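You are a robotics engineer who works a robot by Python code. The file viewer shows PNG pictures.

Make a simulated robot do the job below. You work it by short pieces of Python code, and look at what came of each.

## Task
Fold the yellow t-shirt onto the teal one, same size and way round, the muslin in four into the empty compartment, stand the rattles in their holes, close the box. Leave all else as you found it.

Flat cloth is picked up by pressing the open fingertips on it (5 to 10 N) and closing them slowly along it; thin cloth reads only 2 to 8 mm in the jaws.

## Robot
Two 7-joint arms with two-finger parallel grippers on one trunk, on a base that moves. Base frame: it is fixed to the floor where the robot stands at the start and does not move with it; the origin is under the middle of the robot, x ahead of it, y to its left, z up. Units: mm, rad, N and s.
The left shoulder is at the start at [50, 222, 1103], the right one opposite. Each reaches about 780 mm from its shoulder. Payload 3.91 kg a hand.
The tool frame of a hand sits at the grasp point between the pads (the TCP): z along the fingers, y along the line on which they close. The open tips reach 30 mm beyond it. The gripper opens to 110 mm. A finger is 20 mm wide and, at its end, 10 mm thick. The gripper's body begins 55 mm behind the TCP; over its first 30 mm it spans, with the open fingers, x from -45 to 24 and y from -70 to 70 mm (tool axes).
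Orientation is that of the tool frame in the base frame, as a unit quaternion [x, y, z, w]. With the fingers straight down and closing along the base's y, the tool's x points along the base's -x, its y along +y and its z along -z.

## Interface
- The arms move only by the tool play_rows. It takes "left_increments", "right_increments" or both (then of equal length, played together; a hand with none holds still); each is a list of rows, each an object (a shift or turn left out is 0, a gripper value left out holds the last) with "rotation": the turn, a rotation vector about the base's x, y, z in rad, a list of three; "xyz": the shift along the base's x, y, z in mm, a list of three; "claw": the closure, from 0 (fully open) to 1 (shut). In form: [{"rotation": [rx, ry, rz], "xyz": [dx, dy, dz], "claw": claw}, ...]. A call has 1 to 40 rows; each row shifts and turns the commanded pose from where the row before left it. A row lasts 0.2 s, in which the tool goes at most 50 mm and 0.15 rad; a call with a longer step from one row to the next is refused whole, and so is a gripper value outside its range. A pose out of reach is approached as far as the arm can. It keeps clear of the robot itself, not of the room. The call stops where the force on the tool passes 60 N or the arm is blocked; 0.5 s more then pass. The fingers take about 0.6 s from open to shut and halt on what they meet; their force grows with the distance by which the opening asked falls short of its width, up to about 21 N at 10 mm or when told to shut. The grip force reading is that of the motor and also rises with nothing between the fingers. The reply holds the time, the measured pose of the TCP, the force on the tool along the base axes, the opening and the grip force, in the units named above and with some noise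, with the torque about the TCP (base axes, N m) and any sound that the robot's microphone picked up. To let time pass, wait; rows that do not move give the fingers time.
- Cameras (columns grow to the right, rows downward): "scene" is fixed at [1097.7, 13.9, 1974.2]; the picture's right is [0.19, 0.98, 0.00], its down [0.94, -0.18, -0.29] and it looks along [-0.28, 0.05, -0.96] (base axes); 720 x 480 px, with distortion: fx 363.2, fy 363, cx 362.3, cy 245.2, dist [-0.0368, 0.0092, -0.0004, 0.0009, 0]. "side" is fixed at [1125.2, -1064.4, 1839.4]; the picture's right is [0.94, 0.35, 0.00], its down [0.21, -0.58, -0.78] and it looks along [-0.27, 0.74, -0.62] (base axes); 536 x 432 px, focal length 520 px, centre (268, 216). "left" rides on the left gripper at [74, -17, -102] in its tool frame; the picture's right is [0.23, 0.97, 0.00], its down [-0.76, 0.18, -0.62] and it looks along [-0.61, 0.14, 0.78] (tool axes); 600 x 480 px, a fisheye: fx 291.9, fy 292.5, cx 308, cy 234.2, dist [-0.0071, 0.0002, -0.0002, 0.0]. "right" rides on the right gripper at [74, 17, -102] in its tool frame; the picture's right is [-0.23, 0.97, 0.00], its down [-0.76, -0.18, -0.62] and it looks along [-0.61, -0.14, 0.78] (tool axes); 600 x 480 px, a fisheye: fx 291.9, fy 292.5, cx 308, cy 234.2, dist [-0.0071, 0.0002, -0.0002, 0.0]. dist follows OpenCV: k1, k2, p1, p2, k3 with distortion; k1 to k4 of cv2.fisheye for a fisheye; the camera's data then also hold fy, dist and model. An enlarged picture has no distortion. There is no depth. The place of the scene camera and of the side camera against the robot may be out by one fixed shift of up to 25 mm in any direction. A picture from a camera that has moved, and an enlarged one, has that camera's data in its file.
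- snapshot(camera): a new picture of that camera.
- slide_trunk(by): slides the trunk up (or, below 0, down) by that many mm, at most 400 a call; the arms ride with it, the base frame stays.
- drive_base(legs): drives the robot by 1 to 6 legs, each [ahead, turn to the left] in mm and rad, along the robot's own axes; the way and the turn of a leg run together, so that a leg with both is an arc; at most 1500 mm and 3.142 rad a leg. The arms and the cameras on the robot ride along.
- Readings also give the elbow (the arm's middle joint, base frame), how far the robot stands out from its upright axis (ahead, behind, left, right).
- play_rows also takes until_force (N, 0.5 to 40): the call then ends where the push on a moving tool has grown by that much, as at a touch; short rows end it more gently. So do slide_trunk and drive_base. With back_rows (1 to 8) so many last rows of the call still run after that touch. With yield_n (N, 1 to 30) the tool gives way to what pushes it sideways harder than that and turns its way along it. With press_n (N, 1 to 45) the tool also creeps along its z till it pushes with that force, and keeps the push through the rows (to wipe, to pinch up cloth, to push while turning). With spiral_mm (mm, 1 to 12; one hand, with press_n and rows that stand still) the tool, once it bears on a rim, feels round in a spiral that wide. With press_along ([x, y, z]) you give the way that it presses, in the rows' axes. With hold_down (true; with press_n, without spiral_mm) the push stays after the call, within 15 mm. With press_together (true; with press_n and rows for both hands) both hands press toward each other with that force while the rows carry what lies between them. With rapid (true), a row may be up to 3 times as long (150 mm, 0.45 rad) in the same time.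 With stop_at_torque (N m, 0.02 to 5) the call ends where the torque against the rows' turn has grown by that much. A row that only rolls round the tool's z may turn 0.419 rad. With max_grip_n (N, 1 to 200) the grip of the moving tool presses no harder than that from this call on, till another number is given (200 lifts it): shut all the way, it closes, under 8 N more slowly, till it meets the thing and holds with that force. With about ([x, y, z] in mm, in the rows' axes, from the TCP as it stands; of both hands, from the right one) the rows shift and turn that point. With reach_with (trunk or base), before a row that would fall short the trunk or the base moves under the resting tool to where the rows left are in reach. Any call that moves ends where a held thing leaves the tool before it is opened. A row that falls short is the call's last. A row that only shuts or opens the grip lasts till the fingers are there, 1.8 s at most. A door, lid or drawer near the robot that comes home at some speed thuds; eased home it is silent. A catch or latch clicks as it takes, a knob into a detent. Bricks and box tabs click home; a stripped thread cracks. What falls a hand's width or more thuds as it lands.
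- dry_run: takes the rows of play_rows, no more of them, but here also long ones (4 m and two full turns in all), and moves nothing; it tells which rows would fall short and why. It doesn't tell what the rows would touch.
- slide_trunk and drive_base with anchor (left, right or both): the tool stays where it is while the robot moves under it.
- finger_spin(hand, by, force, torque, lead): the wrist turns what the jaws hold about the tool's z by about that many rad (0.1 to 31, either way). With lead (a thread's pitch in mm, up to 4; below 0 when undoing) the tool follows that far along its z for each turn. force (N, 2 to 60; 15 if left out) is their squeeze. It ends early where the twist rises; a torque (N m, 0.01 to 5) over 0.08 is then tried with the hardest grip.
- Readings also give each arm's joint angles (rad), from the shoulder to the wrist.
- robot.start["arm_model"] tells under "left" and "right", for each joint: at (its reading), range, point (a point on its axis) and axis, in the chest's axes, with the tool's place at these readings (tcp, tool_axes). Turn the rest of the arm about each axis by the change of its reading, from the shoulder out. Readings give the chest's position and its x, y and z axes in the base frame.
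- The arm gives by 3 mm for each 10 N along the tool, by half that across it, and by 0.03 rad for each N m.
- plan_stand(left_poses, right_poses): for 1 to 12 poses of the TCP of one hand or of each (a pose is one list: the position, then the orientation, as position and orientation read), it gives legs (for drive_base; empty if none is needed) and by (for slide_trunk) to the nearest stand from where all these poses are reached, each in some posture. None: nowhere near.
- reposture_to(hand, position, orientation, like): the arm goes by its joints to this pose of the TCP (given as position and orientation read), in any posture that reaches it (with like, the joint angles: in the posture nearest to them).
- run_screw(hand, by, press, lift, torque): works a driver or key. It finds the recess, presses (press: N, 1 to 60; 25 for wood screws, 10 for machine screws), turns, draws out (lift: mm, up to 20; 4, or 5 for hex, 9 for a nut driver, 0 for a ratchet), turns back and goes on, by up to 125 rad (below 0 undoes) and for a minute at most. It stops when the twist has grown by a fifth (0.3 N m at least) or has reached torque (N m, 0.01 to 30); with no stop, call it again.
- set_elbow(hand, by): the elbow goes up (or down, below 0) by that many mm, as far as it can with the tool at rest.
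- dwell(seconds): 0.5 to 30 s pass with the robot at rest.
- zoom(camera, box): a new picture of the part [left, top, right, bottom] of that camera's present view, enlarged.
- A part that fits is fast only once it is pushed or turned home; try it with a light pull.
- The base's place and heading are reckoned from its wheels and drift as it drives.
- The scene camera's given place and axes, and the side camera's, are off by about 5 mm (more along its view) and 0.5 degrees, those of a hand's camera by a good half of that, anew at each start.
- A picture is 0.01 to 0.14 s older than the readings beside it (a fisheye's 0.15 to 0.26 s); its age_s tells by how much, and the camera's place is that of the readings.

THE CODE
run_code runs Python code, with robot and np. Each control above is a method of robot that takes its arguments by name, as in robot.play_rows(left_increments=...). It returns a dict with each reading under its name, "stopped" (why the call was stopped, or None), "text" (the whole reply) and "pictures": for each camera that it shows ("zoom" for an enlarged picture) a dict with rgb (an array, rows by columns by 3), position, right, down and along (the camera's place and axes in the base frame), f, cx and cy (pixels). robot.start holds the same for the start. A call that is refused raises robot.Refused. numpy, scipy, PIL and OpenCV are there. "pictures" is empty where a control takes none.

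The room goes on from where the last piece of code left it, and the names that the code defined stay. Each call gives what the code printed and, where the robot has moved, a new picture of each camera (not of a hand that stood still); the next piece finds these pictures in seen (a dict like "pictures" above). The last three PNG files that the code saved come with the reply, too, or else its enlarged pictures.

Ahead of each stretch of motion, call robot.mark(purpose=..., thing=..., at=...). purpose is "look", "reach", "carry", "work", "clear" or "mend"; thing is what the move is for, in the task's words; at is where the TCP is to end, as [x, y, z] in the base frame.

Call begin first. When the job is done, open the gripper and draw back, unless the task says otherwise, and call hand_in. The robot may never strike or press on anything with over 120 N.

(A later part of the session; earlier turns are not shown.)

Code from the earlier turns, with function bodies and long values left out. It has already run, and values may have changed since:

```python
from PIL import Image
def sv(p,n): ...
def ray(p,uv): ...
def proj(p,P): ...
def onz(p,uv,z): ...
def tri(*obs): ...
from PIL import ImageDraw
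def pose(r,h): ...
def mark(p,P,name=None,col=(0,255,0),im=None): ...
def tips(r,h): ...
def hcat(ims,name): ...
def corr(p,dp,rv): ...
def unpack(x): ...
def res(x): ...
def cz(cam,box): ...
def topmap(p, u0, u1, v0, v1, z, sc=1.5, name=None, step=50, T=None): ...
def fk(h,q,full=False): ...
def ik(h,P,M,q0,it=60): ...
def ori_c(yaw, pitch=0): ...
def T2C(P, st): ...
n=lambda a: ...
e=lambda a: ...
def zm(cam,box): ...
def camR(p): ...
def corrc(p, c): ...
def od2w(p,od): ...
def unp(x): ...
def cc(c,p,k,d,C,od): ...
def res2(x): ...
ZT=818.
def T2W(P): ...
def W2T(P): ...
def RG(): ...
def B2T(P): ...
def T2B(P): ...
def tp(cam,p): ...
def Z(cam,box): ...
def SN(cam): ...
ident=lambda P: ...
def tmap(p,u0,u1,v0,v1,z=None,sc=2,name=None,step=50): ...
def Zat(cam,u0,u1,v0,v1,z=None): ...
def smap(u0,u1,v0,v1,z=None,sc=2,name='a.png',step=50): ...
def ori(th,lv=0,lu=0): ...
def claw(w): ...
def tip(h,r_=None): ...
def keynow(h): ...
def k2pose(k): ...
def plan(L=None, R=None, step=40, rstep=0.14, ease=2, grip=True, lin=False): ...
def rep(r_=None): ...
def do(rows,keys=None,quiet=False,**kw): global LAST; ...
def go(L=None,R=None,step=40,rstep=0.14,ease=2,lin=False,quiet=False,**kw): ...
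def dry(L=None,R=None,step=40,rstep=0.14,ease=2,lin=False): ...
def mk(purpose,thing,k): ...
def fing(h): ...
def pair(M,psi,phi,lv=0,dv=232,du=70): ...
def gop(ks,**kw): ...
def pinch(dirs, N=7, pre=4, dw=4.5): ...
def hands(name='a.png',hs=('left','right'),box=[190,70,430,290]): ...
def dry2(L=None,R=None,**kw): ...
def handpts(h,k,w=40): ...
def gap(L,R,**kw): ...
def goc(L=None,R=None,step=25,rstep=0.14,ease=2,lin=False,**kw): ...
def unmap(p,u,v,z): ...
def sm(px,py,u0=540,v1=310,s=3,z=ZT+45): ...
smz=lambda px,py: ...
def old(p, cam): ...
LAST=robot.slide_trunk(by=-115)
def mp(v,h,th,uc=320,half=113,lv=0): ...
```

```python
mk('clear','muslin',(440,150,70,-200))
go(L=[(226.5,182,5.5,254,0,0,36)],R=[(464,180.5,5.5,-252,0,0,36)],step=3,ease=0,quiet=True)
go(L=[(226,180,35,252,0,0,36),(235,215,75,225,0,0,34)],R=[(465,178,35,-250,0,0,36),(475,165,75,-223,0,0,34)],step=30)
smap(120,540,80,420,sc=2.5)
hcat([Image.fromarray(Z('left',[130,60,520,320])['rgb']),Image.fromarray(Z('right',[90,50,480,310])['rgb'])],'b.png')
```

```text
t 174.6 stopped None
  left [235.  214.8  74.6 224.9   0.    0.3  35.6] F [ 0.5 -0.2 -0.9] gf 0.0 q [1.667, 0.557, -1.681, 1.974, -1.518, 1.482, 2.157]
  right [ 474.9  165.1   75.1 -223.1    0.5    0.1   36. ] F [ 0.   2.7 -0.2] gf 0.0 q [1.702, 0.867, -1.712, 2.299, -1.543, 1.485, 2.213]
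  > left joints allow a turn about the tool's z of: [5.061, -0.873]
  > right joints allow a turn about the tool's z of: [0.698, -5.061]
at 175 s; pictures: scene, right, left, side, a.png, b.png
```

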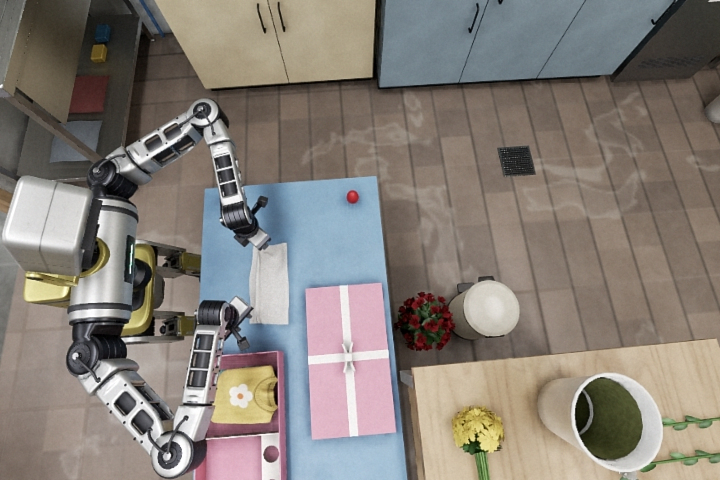

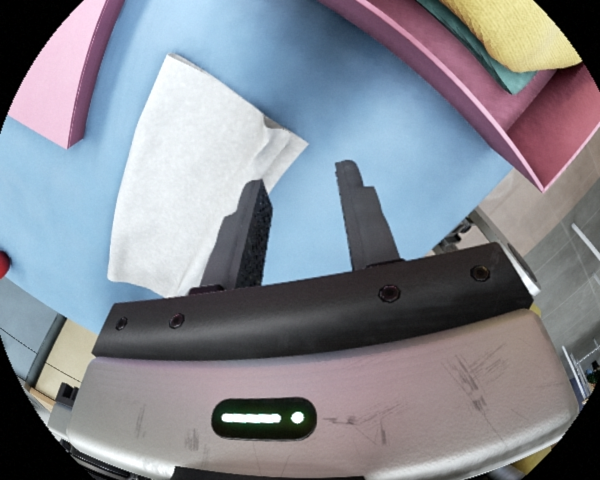

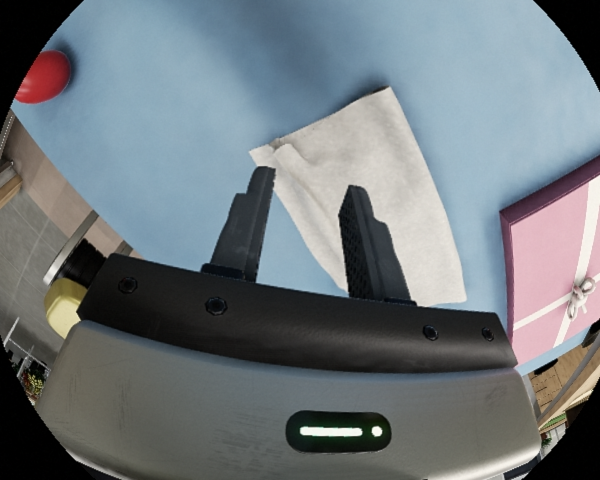

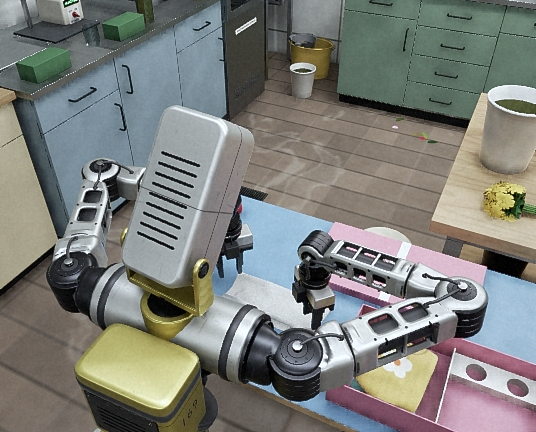

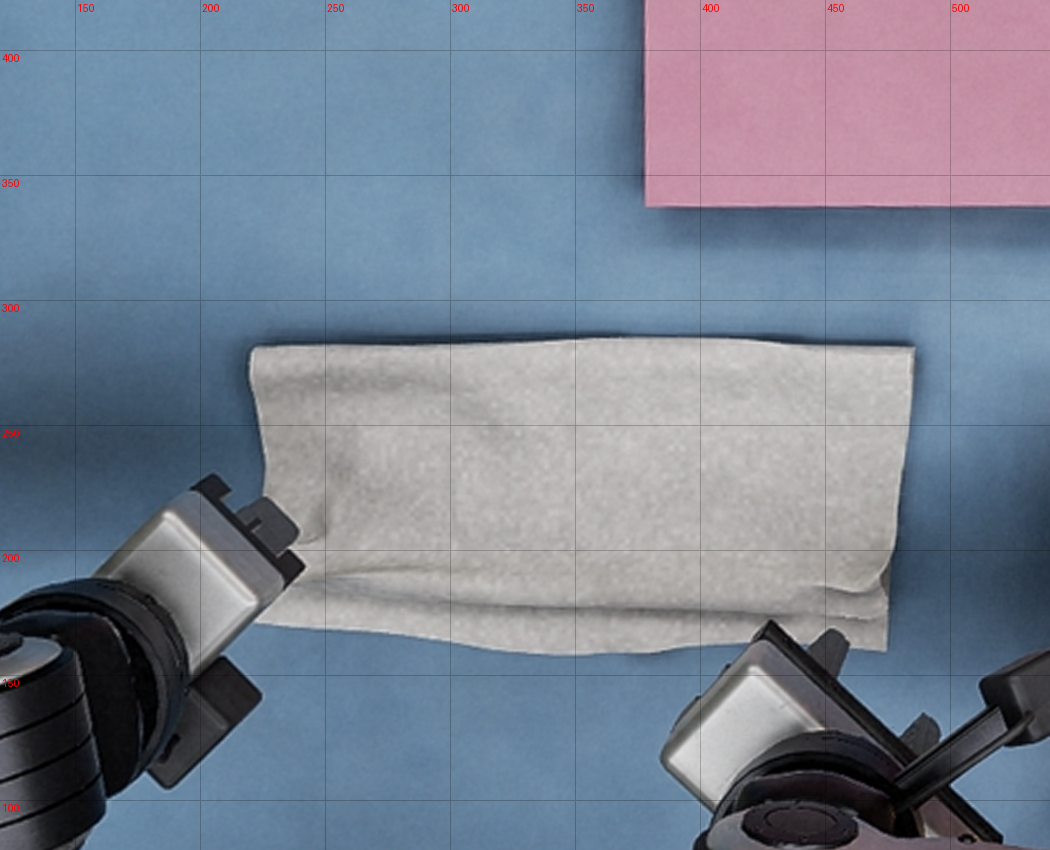

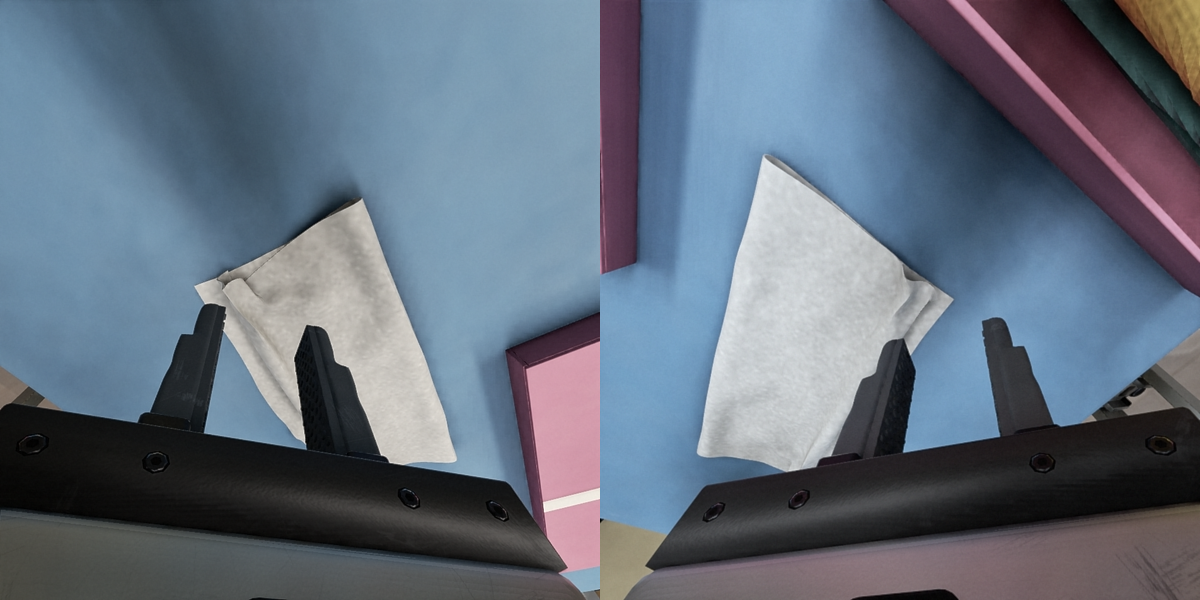

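```python
Lk=[(290,275,70,195,-3,0,36),(345,280,50,180,-10,0,36),(352,269,22,180,-14,0,36)]
Rk=[(445,160,65,-115,0,0,36),(365,178,50,-8,9,0,36),(347,193,22,0,14,0,36)]
print(gap(Lk,Rk,step=35))
dry2(Lk+[(352,269,6,180,-14,0),(352,269,200,180,-14,0)],Rk+[(347,193,6,0,14,0),(347,193,200,0,14,0)],step=45,ease=0)
```

```text
[108, 111, 112, 109, 102, 98, 97, 98, 89, 71, 54, 41, 35, 28, 20, 25, 33, 44, 45, 41, 40, 36, 28, 16, 14, 17, 21, 28, 34, 31, 30]
33 rows: every row is in reach
at 175 s; pictures: scene, side
```

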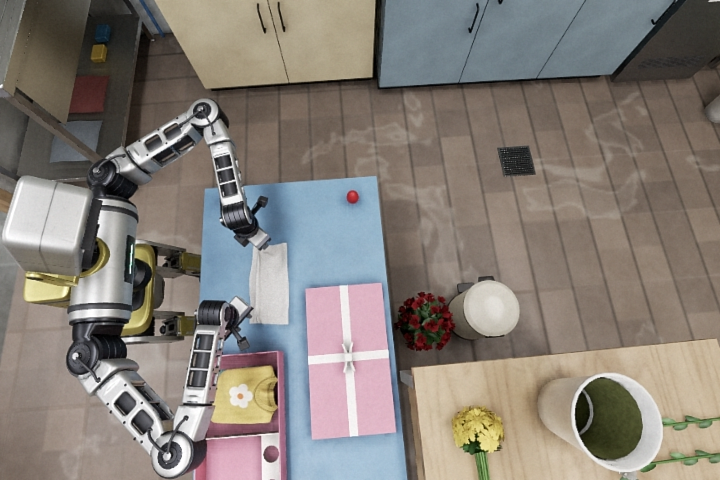

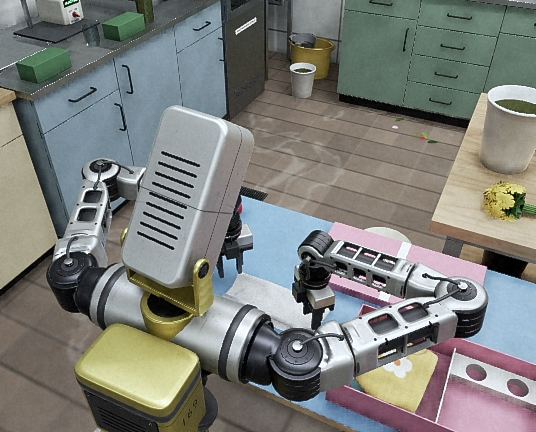

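```python
Lk=[(280,295,70,195,-5,0,36),(342,298,50,180,-12,0,36),(352,269,20,180,-14,0,36)]
Rk=[(450,158,65,-115,0,0,36),(365,175,50,-8,9,0,36),(347,193,20,0,14,0,36)]
g=gap(Lk,Rk,step=35);print(min(g))
mk('reach','muslin',(347,193,4,0,14))
go(L=Lk,R=Rk,step=35)
hcat([tmap(Z('left',[100,20,520,300]),200,500,140,320,sc=2.2,step=20),tmap(Z('right',[100,20,520,300]),200,500,140,320,sc=2.2,step=20)],'b.png')
```

```text
30
t 181.2 stopped None
  left [351.8 268.7  19.4 180.1 -13.5   0.1  35.6] F [1.8 1.6 1. ] gf 0.1 q [1.494, 0.045, -1.672, 1.203, -1.391, 1.548, 1.112]
  right [346.7 193.5  19.9   0.1  14.3   0.   36. ] F [1.7 1.5 0.4] gf 0.1 q [1.637, 0.34, -1.855, 2.119, -1.901, 1.382, -1.272]
  > left joints allow a turn about the tool's z of: [4.014, -1.92]
  > right joints allow a turn about the tool's z of: [4.538, -1.745]
at 181 s; pictures: scene, right, left, side, b.png
```

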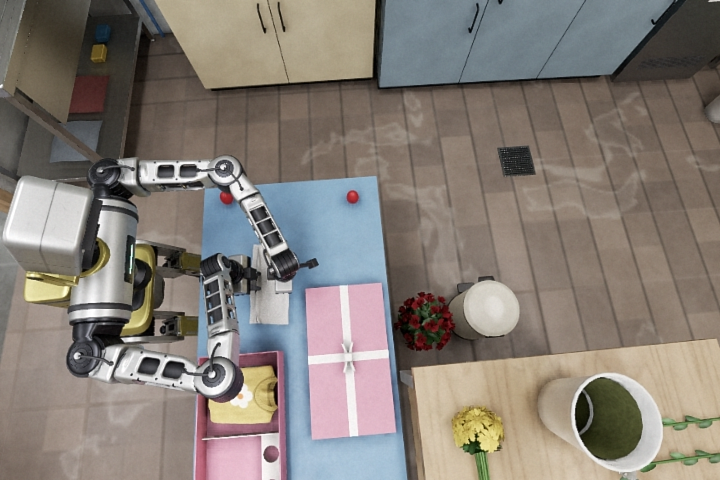

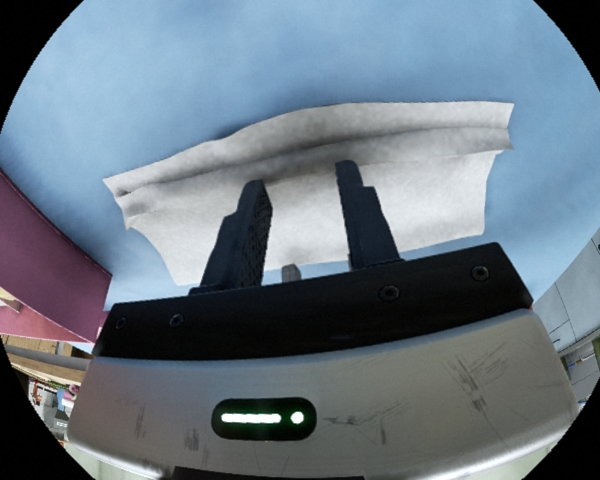

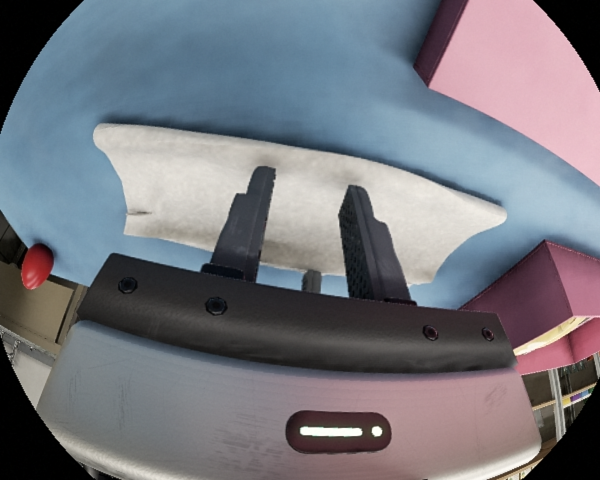

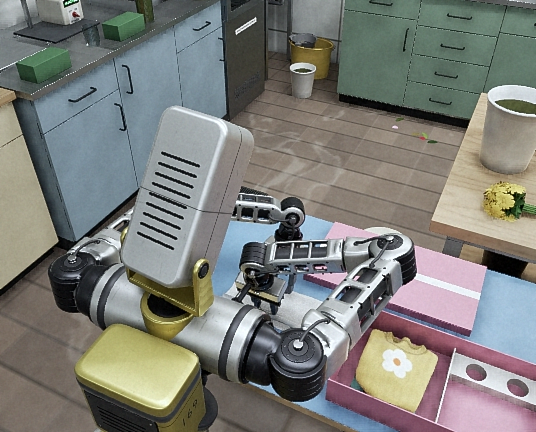

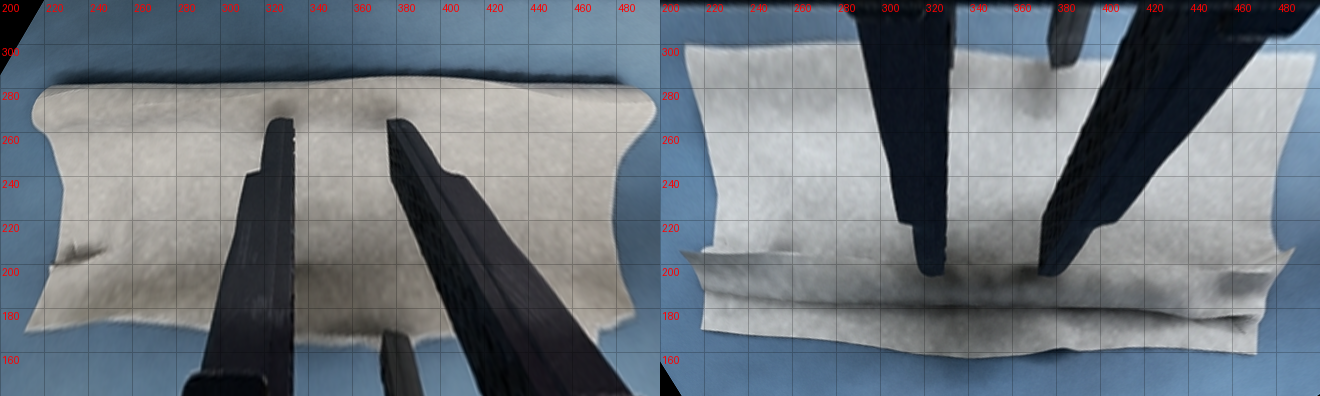

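```python
a1=Z('right',[90,150,200,250]);a2=Z('right',[430,85,530,185]);a3=Z('right',[220,90,400,200])
hcat([Image.fromarray(a1['rgb']),Image.fromarray(a2['rgb'])],'a.png');sv(a3,'b.png')
a4=Z('side',[215,270,335,335]);sv(a4,'c.png')
```

```text
at 181 s; pictures: a.png, b.png, c.png
```

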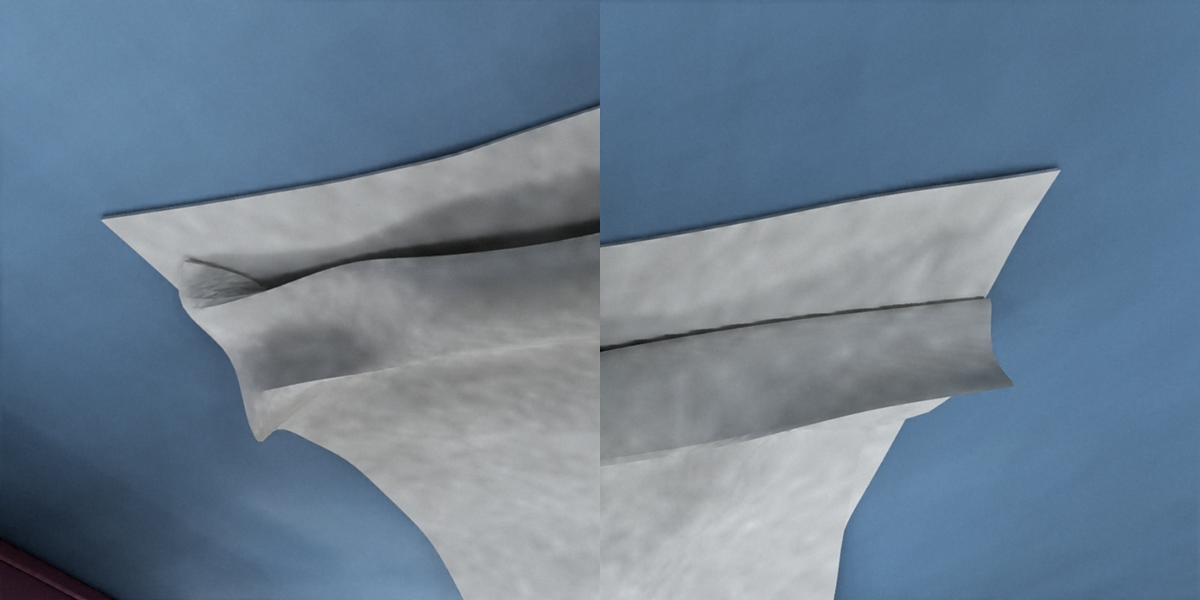

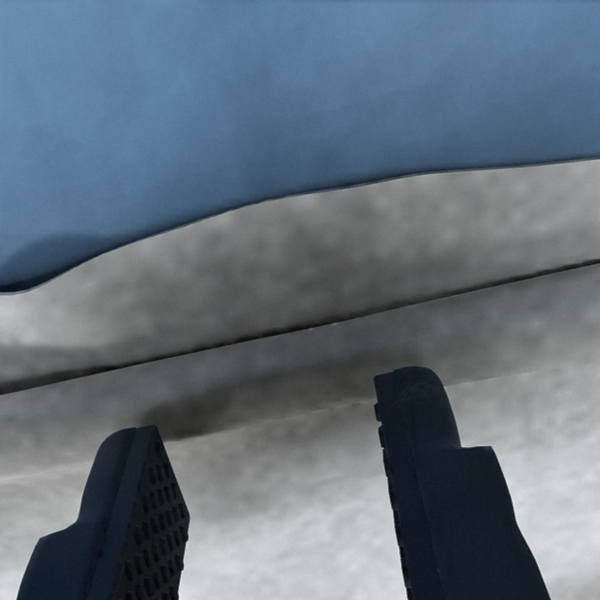

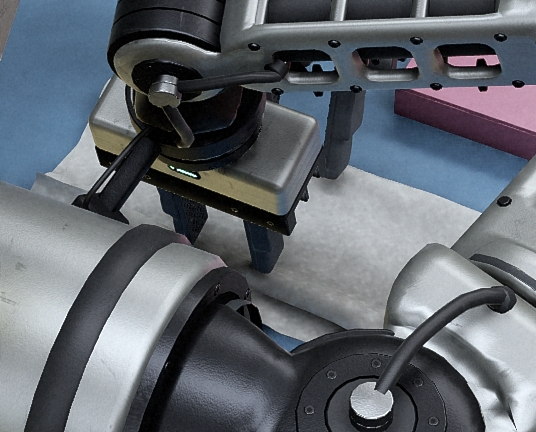

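```python
go(L=[(352,269,8,180,-14,0)],R=[(347,193,8,0,14,0)],step=8,ease=1,quiet=True)
do({h+'_increments':[{} for _ in range(4)] for h in('left','right')},press_n=7,press_along=[0,0,-1])
do({h+'_increments':[{'claw':claw(w)} for w in(27,18,9,0,0)] for h in('left','right')},press_n=7,press_along=[0,0,-1])
b1=[Z(h,[130,60,490,300]) for h in('left','right')]
mk('work','muslin',(347,193,200,0,14))
goc(L=[(352,269,70,180,-14,0)],R=[(347,193,70,0,14,0)],step=16)
b2=[Z(h,[130,60,490,300]) for h in('left','right')]
hcat([Image.fromarray(b['rgb']) for b in b1],'a.png');hcat([Image.fromarray(b['rgb']) for b in b2],'b.png')
```

```text
t 183.3 stopped None
  left [351.7 269.4   5.3 180.2 -13.9   0.1  35.6] F [-0.7 -1.6  7.6] gf 0.0 q [1.468, 0.033, -1.684, 1.169, -1.403, 1.534, 1.091]
  right [347.4 192.6   5.6   0.   13.9  -0.2  35.6] F [1.2 1.7 8.5] gf 0.1 q [1.607, 0.34, -1.88, 2.105, -1.936, 1.36, -1.271]
  > left joints allow a turn about the tool's z of: [4.014, -1.92]
  > right joints allow a turn about the tool's z of: [4.712, -1.745]
t 190.3 stopped None
  left [352.  269.1   5.4 179.9 -14.   -0.1   2.9] F [ 0.8 -0.9  6.7] gf 7.1 q [1.468, 0.031, -1.684, 1.168, -1.401, 1.538, 1.087]
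  right [347.2 192.7   5.6   0.1  14.3  -0.5   2.9] F [0.3 2.1 7.4] gf 5.9 q [1.606, 0.342, -1.881, 2.112, -1.946, 1.36, -1.264]
  > left joints allow a turn about the tool's z of: [4.014, -1.92]
  > right joints allow a turn about the tool's z of: [4.712, -1.745]
t 192.1 stopped None
  left [352.2 269.   66.7 179.9 -14.1  -0.1   2.9] F [ 0.4 -1.  -1.4] gf 7.2 q [1.571, 0.047, -1.621, 1.208, -1.332, 1.632, 1.124]
  right [347.1 193.1  68.1   0.2  13.7   0.5   2.5] F [0.2 1.4 0.5] gf 5.6 q [1.723, 0.356, -1.756, 2.133, -1.752, 1.45, -1.314]
  > left joints allow a turn about the tool's z of: [4.014, -1.92]
  > right joints allow a turn about the tool's z of: [4.538, -1.571]
at 192 s; pictures: scene, right, left, side, a.png, b.png
```

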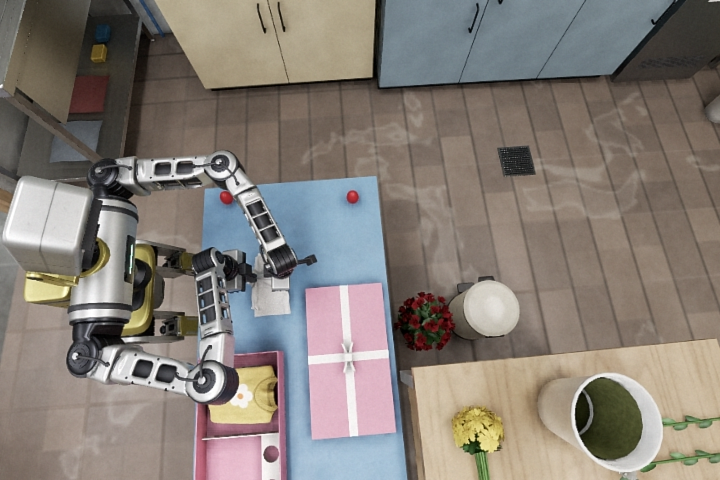

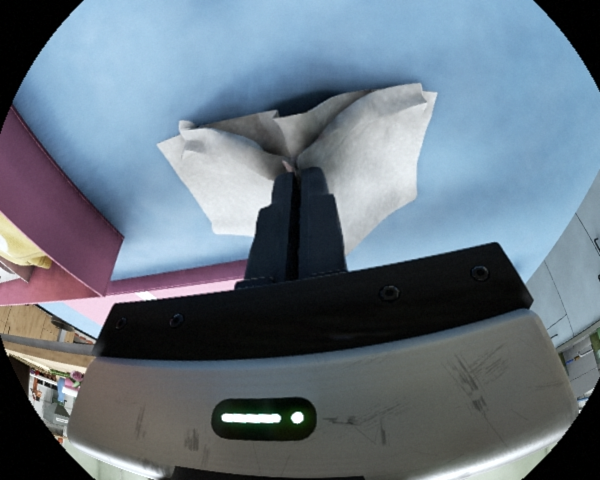

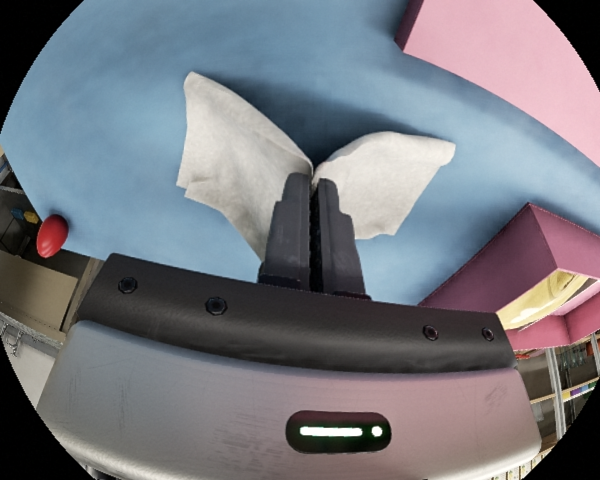

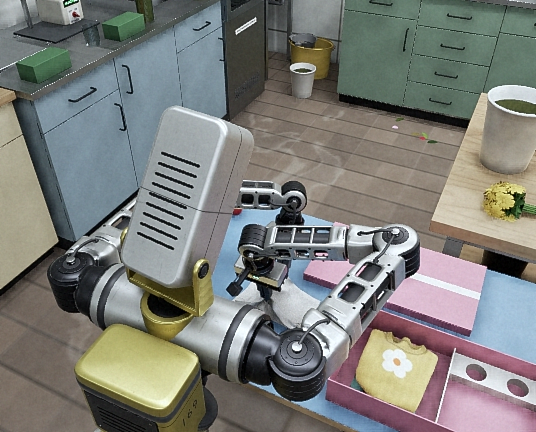

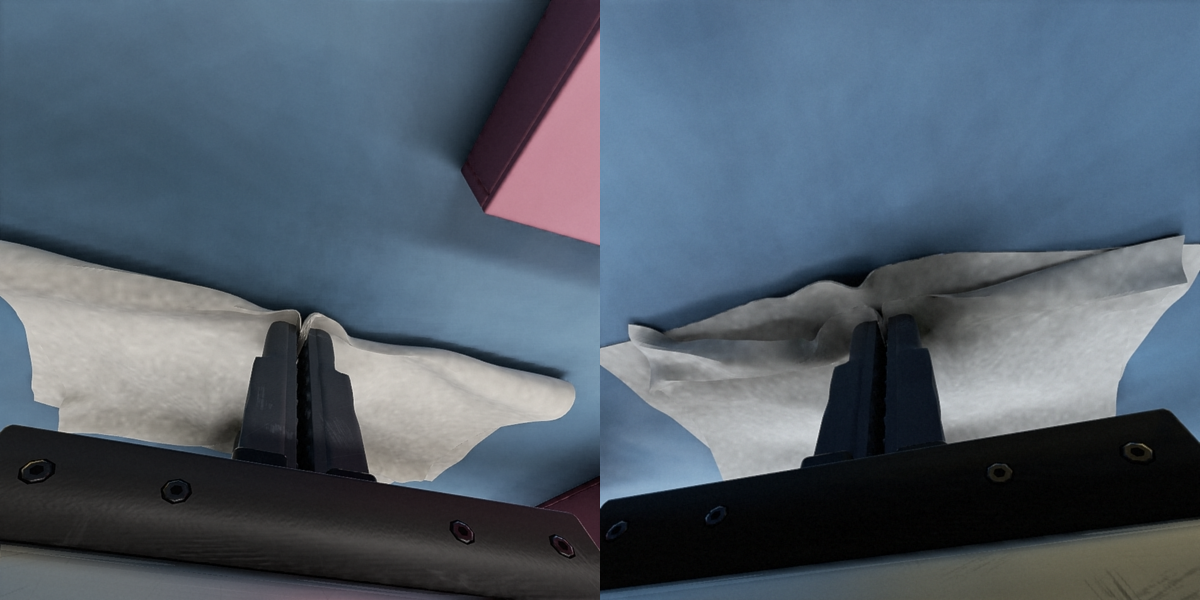

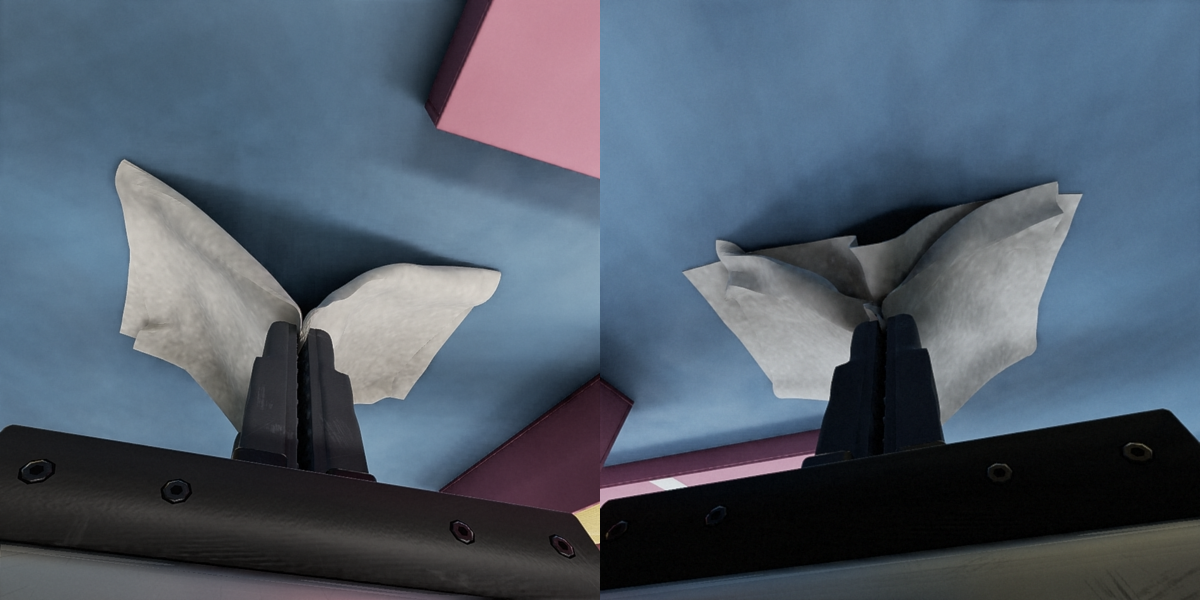

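```python
ra=Z('right',[220,70,380,200]);sv(ra,'a.png')
sd=Z('side',[225,265,335,335]);sv(sd,'b.png')
for z in (3,15,30,45,60): print(z,onz(b2[1],(256,240),ZT+z))
```

```text
3 [359.74 180.89 821.  ]
15 [357.56 174.79 833.  ]
30 [354.84 167.16 848.  ]
45 [352.11 159.54 863.  ]
60 [349.39 151.91 878.  ]
at 192 s; pictures: a.png, b.png
```

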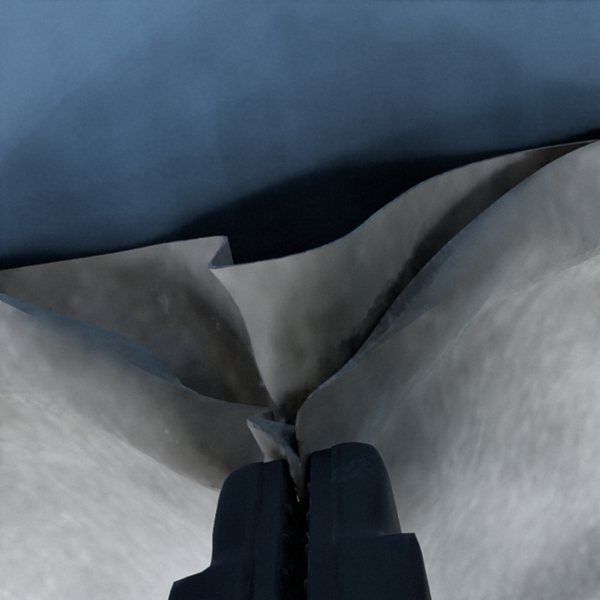

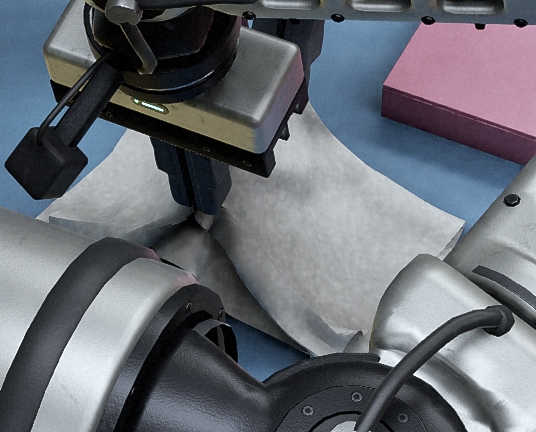

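```python
edge=[(0,268),(80,257),(150,246),(222,237),(212,268),(280,257),(335,243)]
im=Image.fromarray(sd['rgb']).resize((1072,864));d=ImageDraw.Draw(im)
for z,col in((5,'red'),(15,'orange'),(30,'lime'),(45,'cyan')):
    uv=proj(sd,[onz(ra,e_,ZT+z) for e_ in edge])*2
    d.line([tuple(q) for q in uv],fill=col,width=1)
im.save('a.png')
```

```text
at 192 s; pictures: a.png
```

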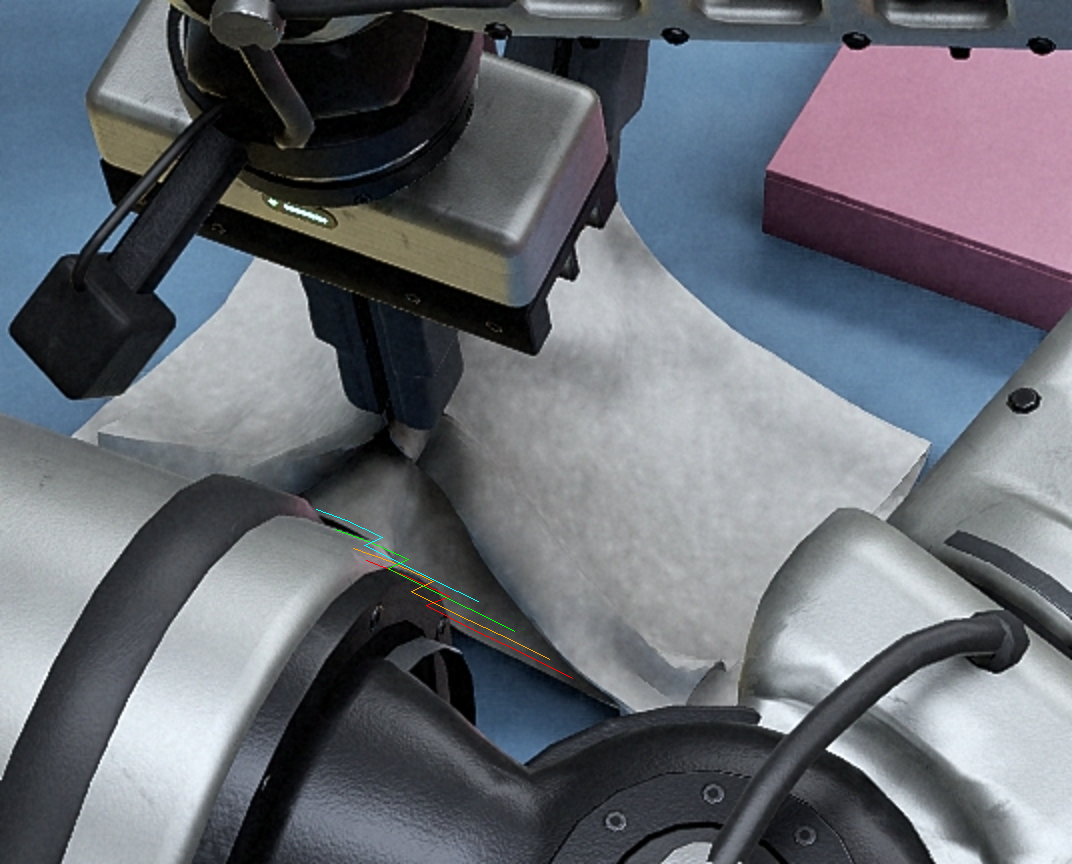

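```python
mk('mend','muslin',(347,178,20,0,14))
goc(L=[(352,268,10,180,-14,0)],R=[(347,191,9,0,14,0)],step=16,quiet=True)
go(R=[(347,191,9,0,14,0,40)],step=5,ease=0,quiet=True)
go(R=[(347,178,30,0,12,0,40)],step=12,ease=1)
ra=Z('right',[100,20,520,300]);sv(ra,'a.png');tmap(ra,220,480,130,290,sc=4,step=20,name='b.png')
sd=Z('side',[225,265,335,335]);sv(sd,'c.png')
```

```text
t 195.6 stopped None
  left [351.8 268.2  10.  179.9 -14.1  -0.1   2.9] F [0.1 0.7 1. ] gf 7.2 q [1.477, 0.037, -1.679, 1.182, -1.396, 1.545, 1.096]
  right [346.4 177.7  29.6   0.2  12.2  -0.2  40.3] F [ 0.3  1.4 -0.3] gf 0.0 q [1.641, 0.346, -1.817, 2.15, -1.848, 1.407, -1.262]
  > right joints allow a turn about the tool's z of: [4.538, -1.745]
at 196 s; pictures: scene, right, left, side, a.png, b.png, c.png
```

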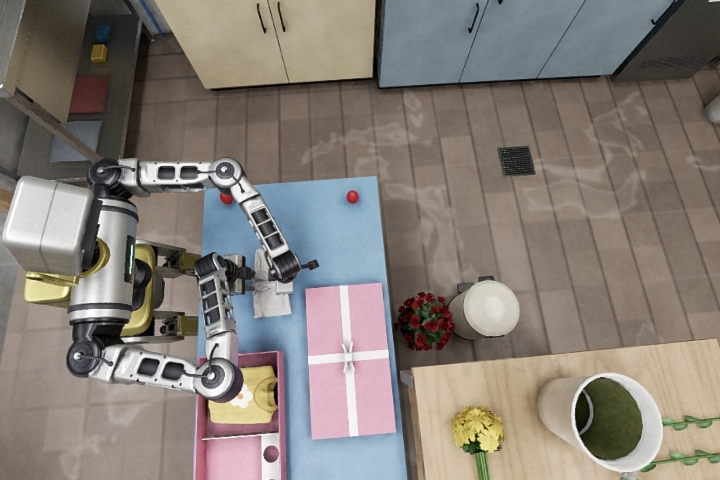

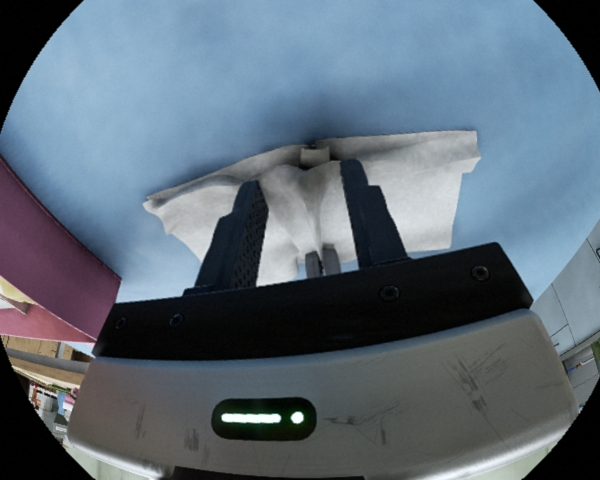

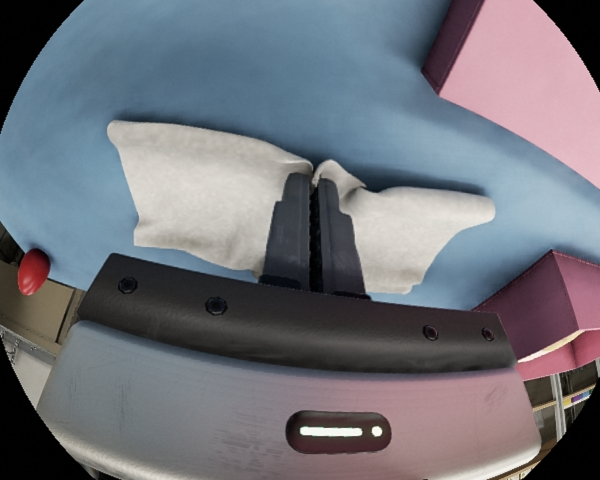

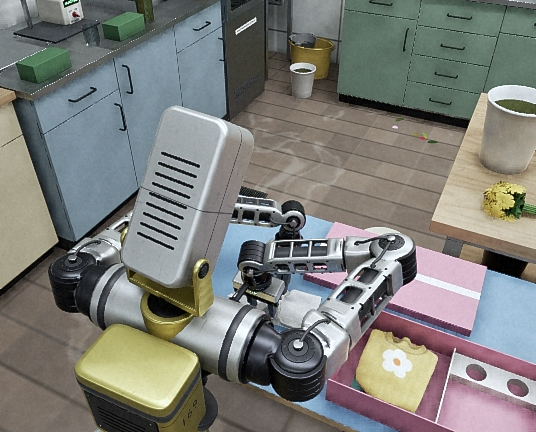

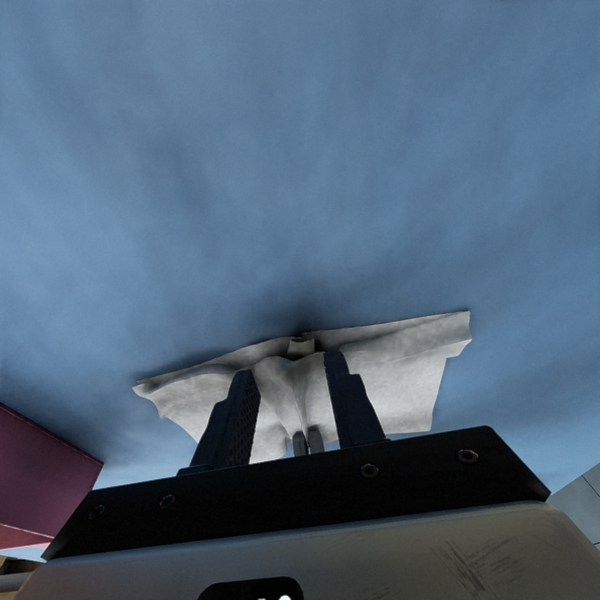

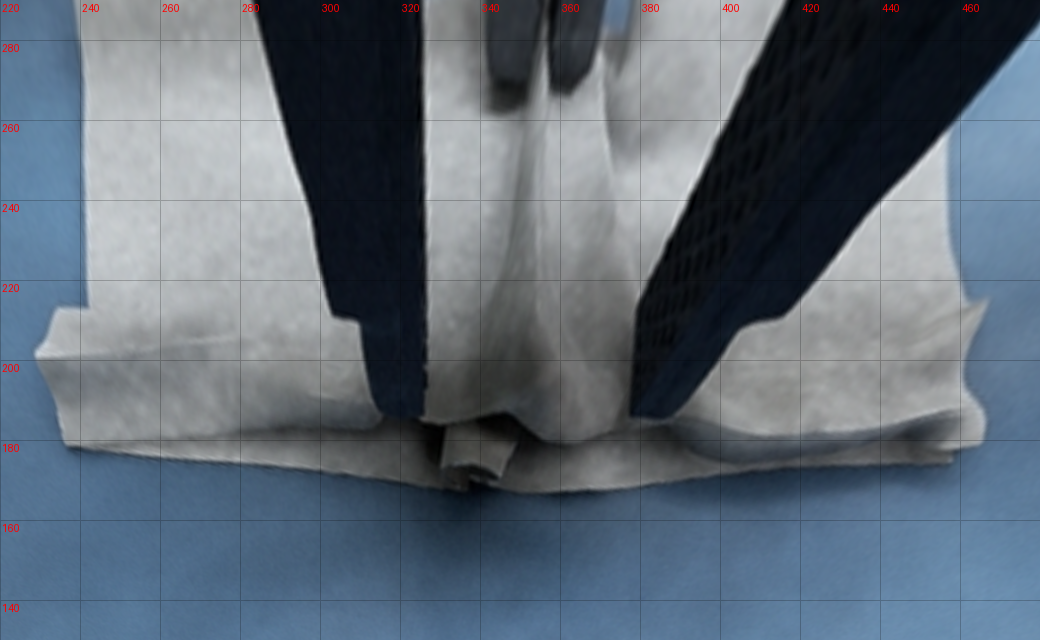

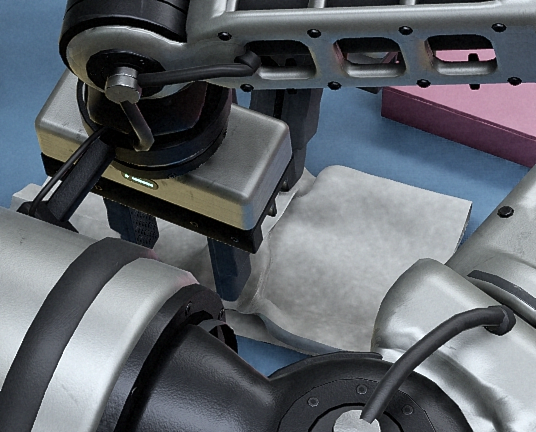

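```python
go(R=[(346,180,7,0,8,0)],step=10,ease=1,quiet=True)
do({'right_increments':[{} for _ in range(4)]},press_n=8,press_along=[0,0,-1],quiet=True)
s=RG().inv().apply([0,0.3,0]).tolist()
do({'right_increments':[{'xyz':s,'claw':claw(w)} for w in(35,30,25,20,15,0,0,0)]},press_n=8,press_along=[0,0,-1])
b1=Z('right',[190,70,410,260])
mk('work','muslin',(347,180,200,0,8))
goc(L=[(352,269,70,180,-14,0)],R=[(347,181,70,0,8,0)],step=16)
b2=Z('right',[130,40,470,280])
hcat([Image.fromarray(b['rgb']) for b in (b1,b2)],'a.png')
sd=Z('side',[225,265,335,335]);sv(sd,'c.png')
```

```text
t 205.6 stopped None
  left [352.  267.8  10.2 179.9 -14.   -0.1   2.9] F [ 0.5 -0.3  0.3] gf 6.8 q [1.477, 0.037, -1.679, 1.182, -1.396, 1.545, 1.096]
  right [345.6 181.4   3.8  -0.1   8.2  -0.1   7.6] F [ 0.6 -0.1  7. ] gf 5.0 q [1.58, 0.347, -1.841, 2.072, -1.838, 1.361, -1.333]
  > right joints allow a turn about the tool's z of: [4.712, -1.745]
t 207.4 stopped None
  left [351.7 269.3  70.1 179.9 -14.1  -0.1   2.9] F [ 0.1 -0.7 -1.8] gf 7.8 q [1.574, 0.047, -1.616, 1.208, -1.33, 1.639, 1.124]
  right [347.3 182.   67.1  -0.1   8.    0.1   6.8] F [-0.5  1.7  0.2] gf 4.7 q [1.693, 0.374, -1.719, 2.103, -1.663, 1.452, -1.367]
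  > left joints allow a turn about the tool's z of: [4.014, -1.92]
  > right joints allow a turn about the tool's z of: [4.363, -1.571]
at 207 s; pictures: scene, right, left, side, a.png, c.png
```

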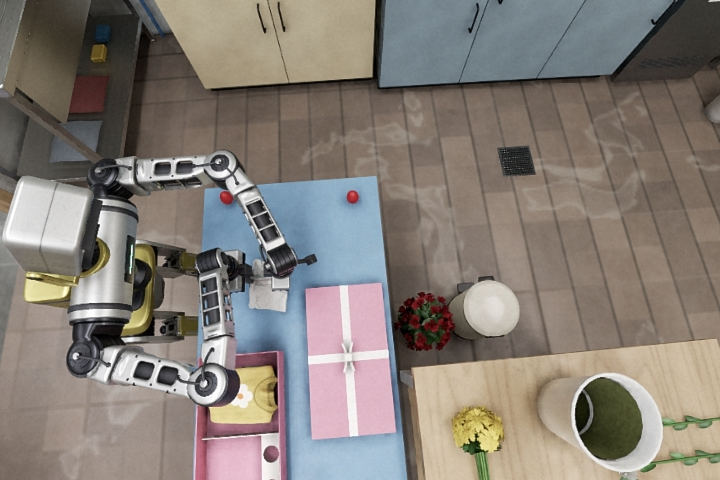

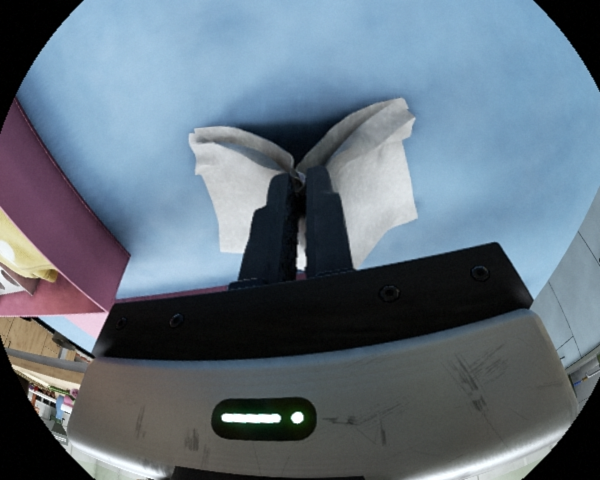

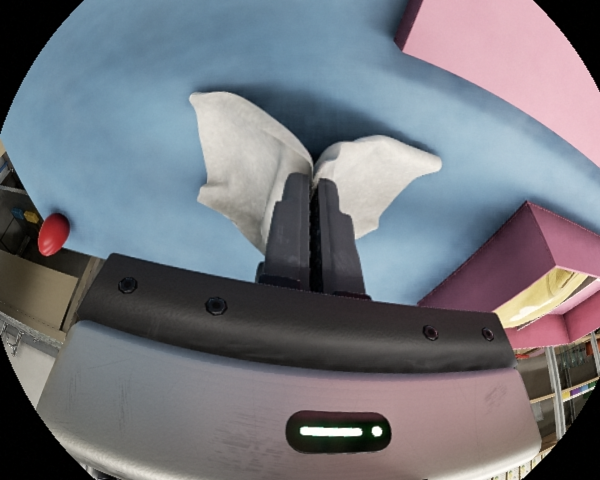

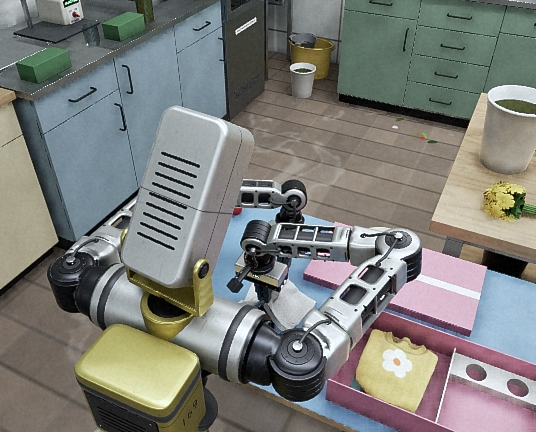

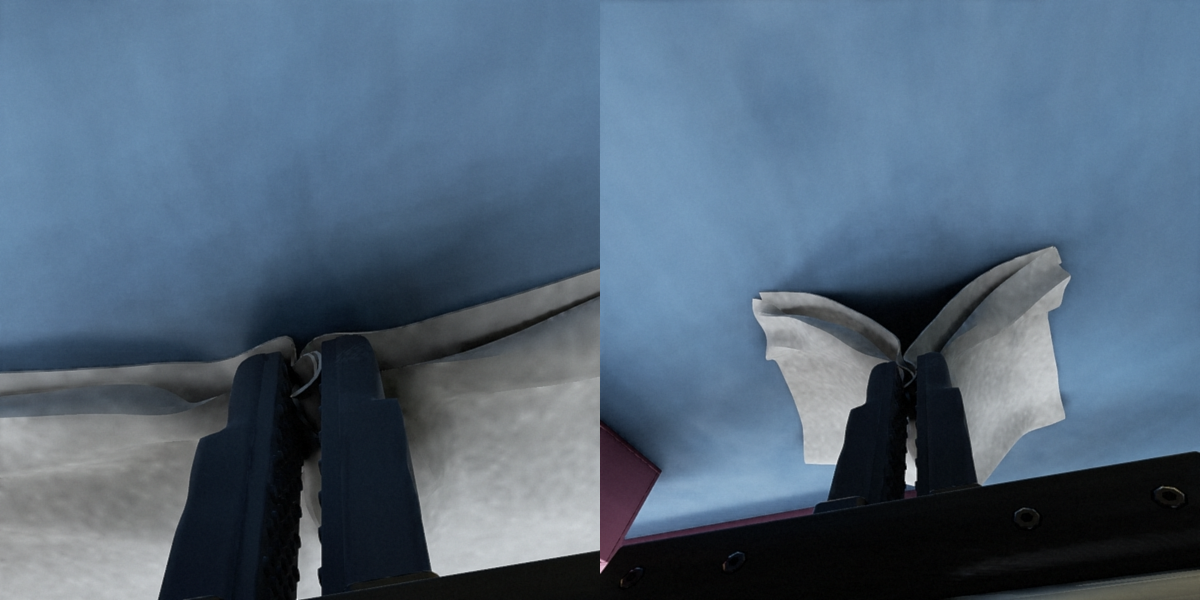

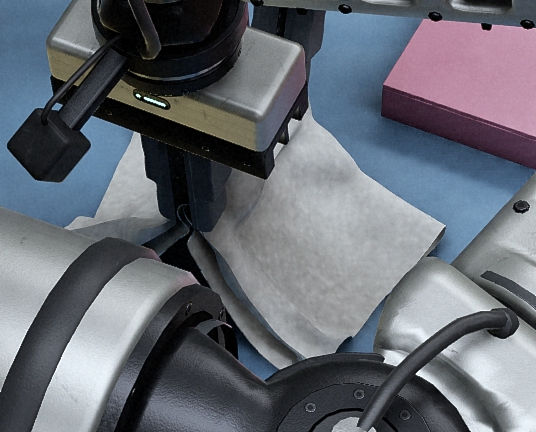

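```python
goc(L=[(351,271,215,180,-13,0)],R=[(349,177,199,0,8,0)],step=28)
hands('a.png',box=[190,50,430,260])
def basepose():
    c=B2T(LAST['chest position']);ax=RG().apply(LAST['chest axes'][0]);return c[0],c[1],np.arctan2(ax[1],ax[0])
def simlegs(legs,p=None):
    x,y,h=p or basepose();out=[]
    for s_,t_ in legs:
        for _ in range(100): x+=s_/100*np.cos(h+t_/200);y+=s_/100*np.sin(h+t_/200);h+=t_/100
        out.append((round(x),round(y),round(90-np.degrees(h),1)))
    return out
legs=[[-165,0],[0,np.radians(-80)],[250,0],[100,np.radians(53)]]
print(basepose(),simlegs(legs))
```

```text
t 209.3 stopped None
  left [351.1 270.8 214.8 180.  -13.1   0.1   2.9] F [ 0.8 -1.5 -2.2] gf 7.7 q [1.852, 0.017, -1.532, 1.101, -1.129, 1.838, 1.117]
  right [349.1 176.4 199.3  -0.1   8.    0.1   6.8] F [ 0.   2.  -0.9] gf 4.5 q [1.927, 0.389, -1.478, 2.033, -1.314, 1.642, -1.442]
  > left joints allow a turn about the tool's z of: [4.189, -2.269]
  > right joints allow a turn about the tool's z of: [5.236, -1.571]
(np.float64(330.67674622222455), np.float64(-160.0341324592187), np.float64(1.6078116714832449)) [(337, -325, np.float64(-2.1)), (337, -325, np.float64(77.9)), (581, -272, np.float64(77.9)), (657, -212, np.float64(24.9))]
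at 210 s; pictures: scene, right, left, side, a.png
```

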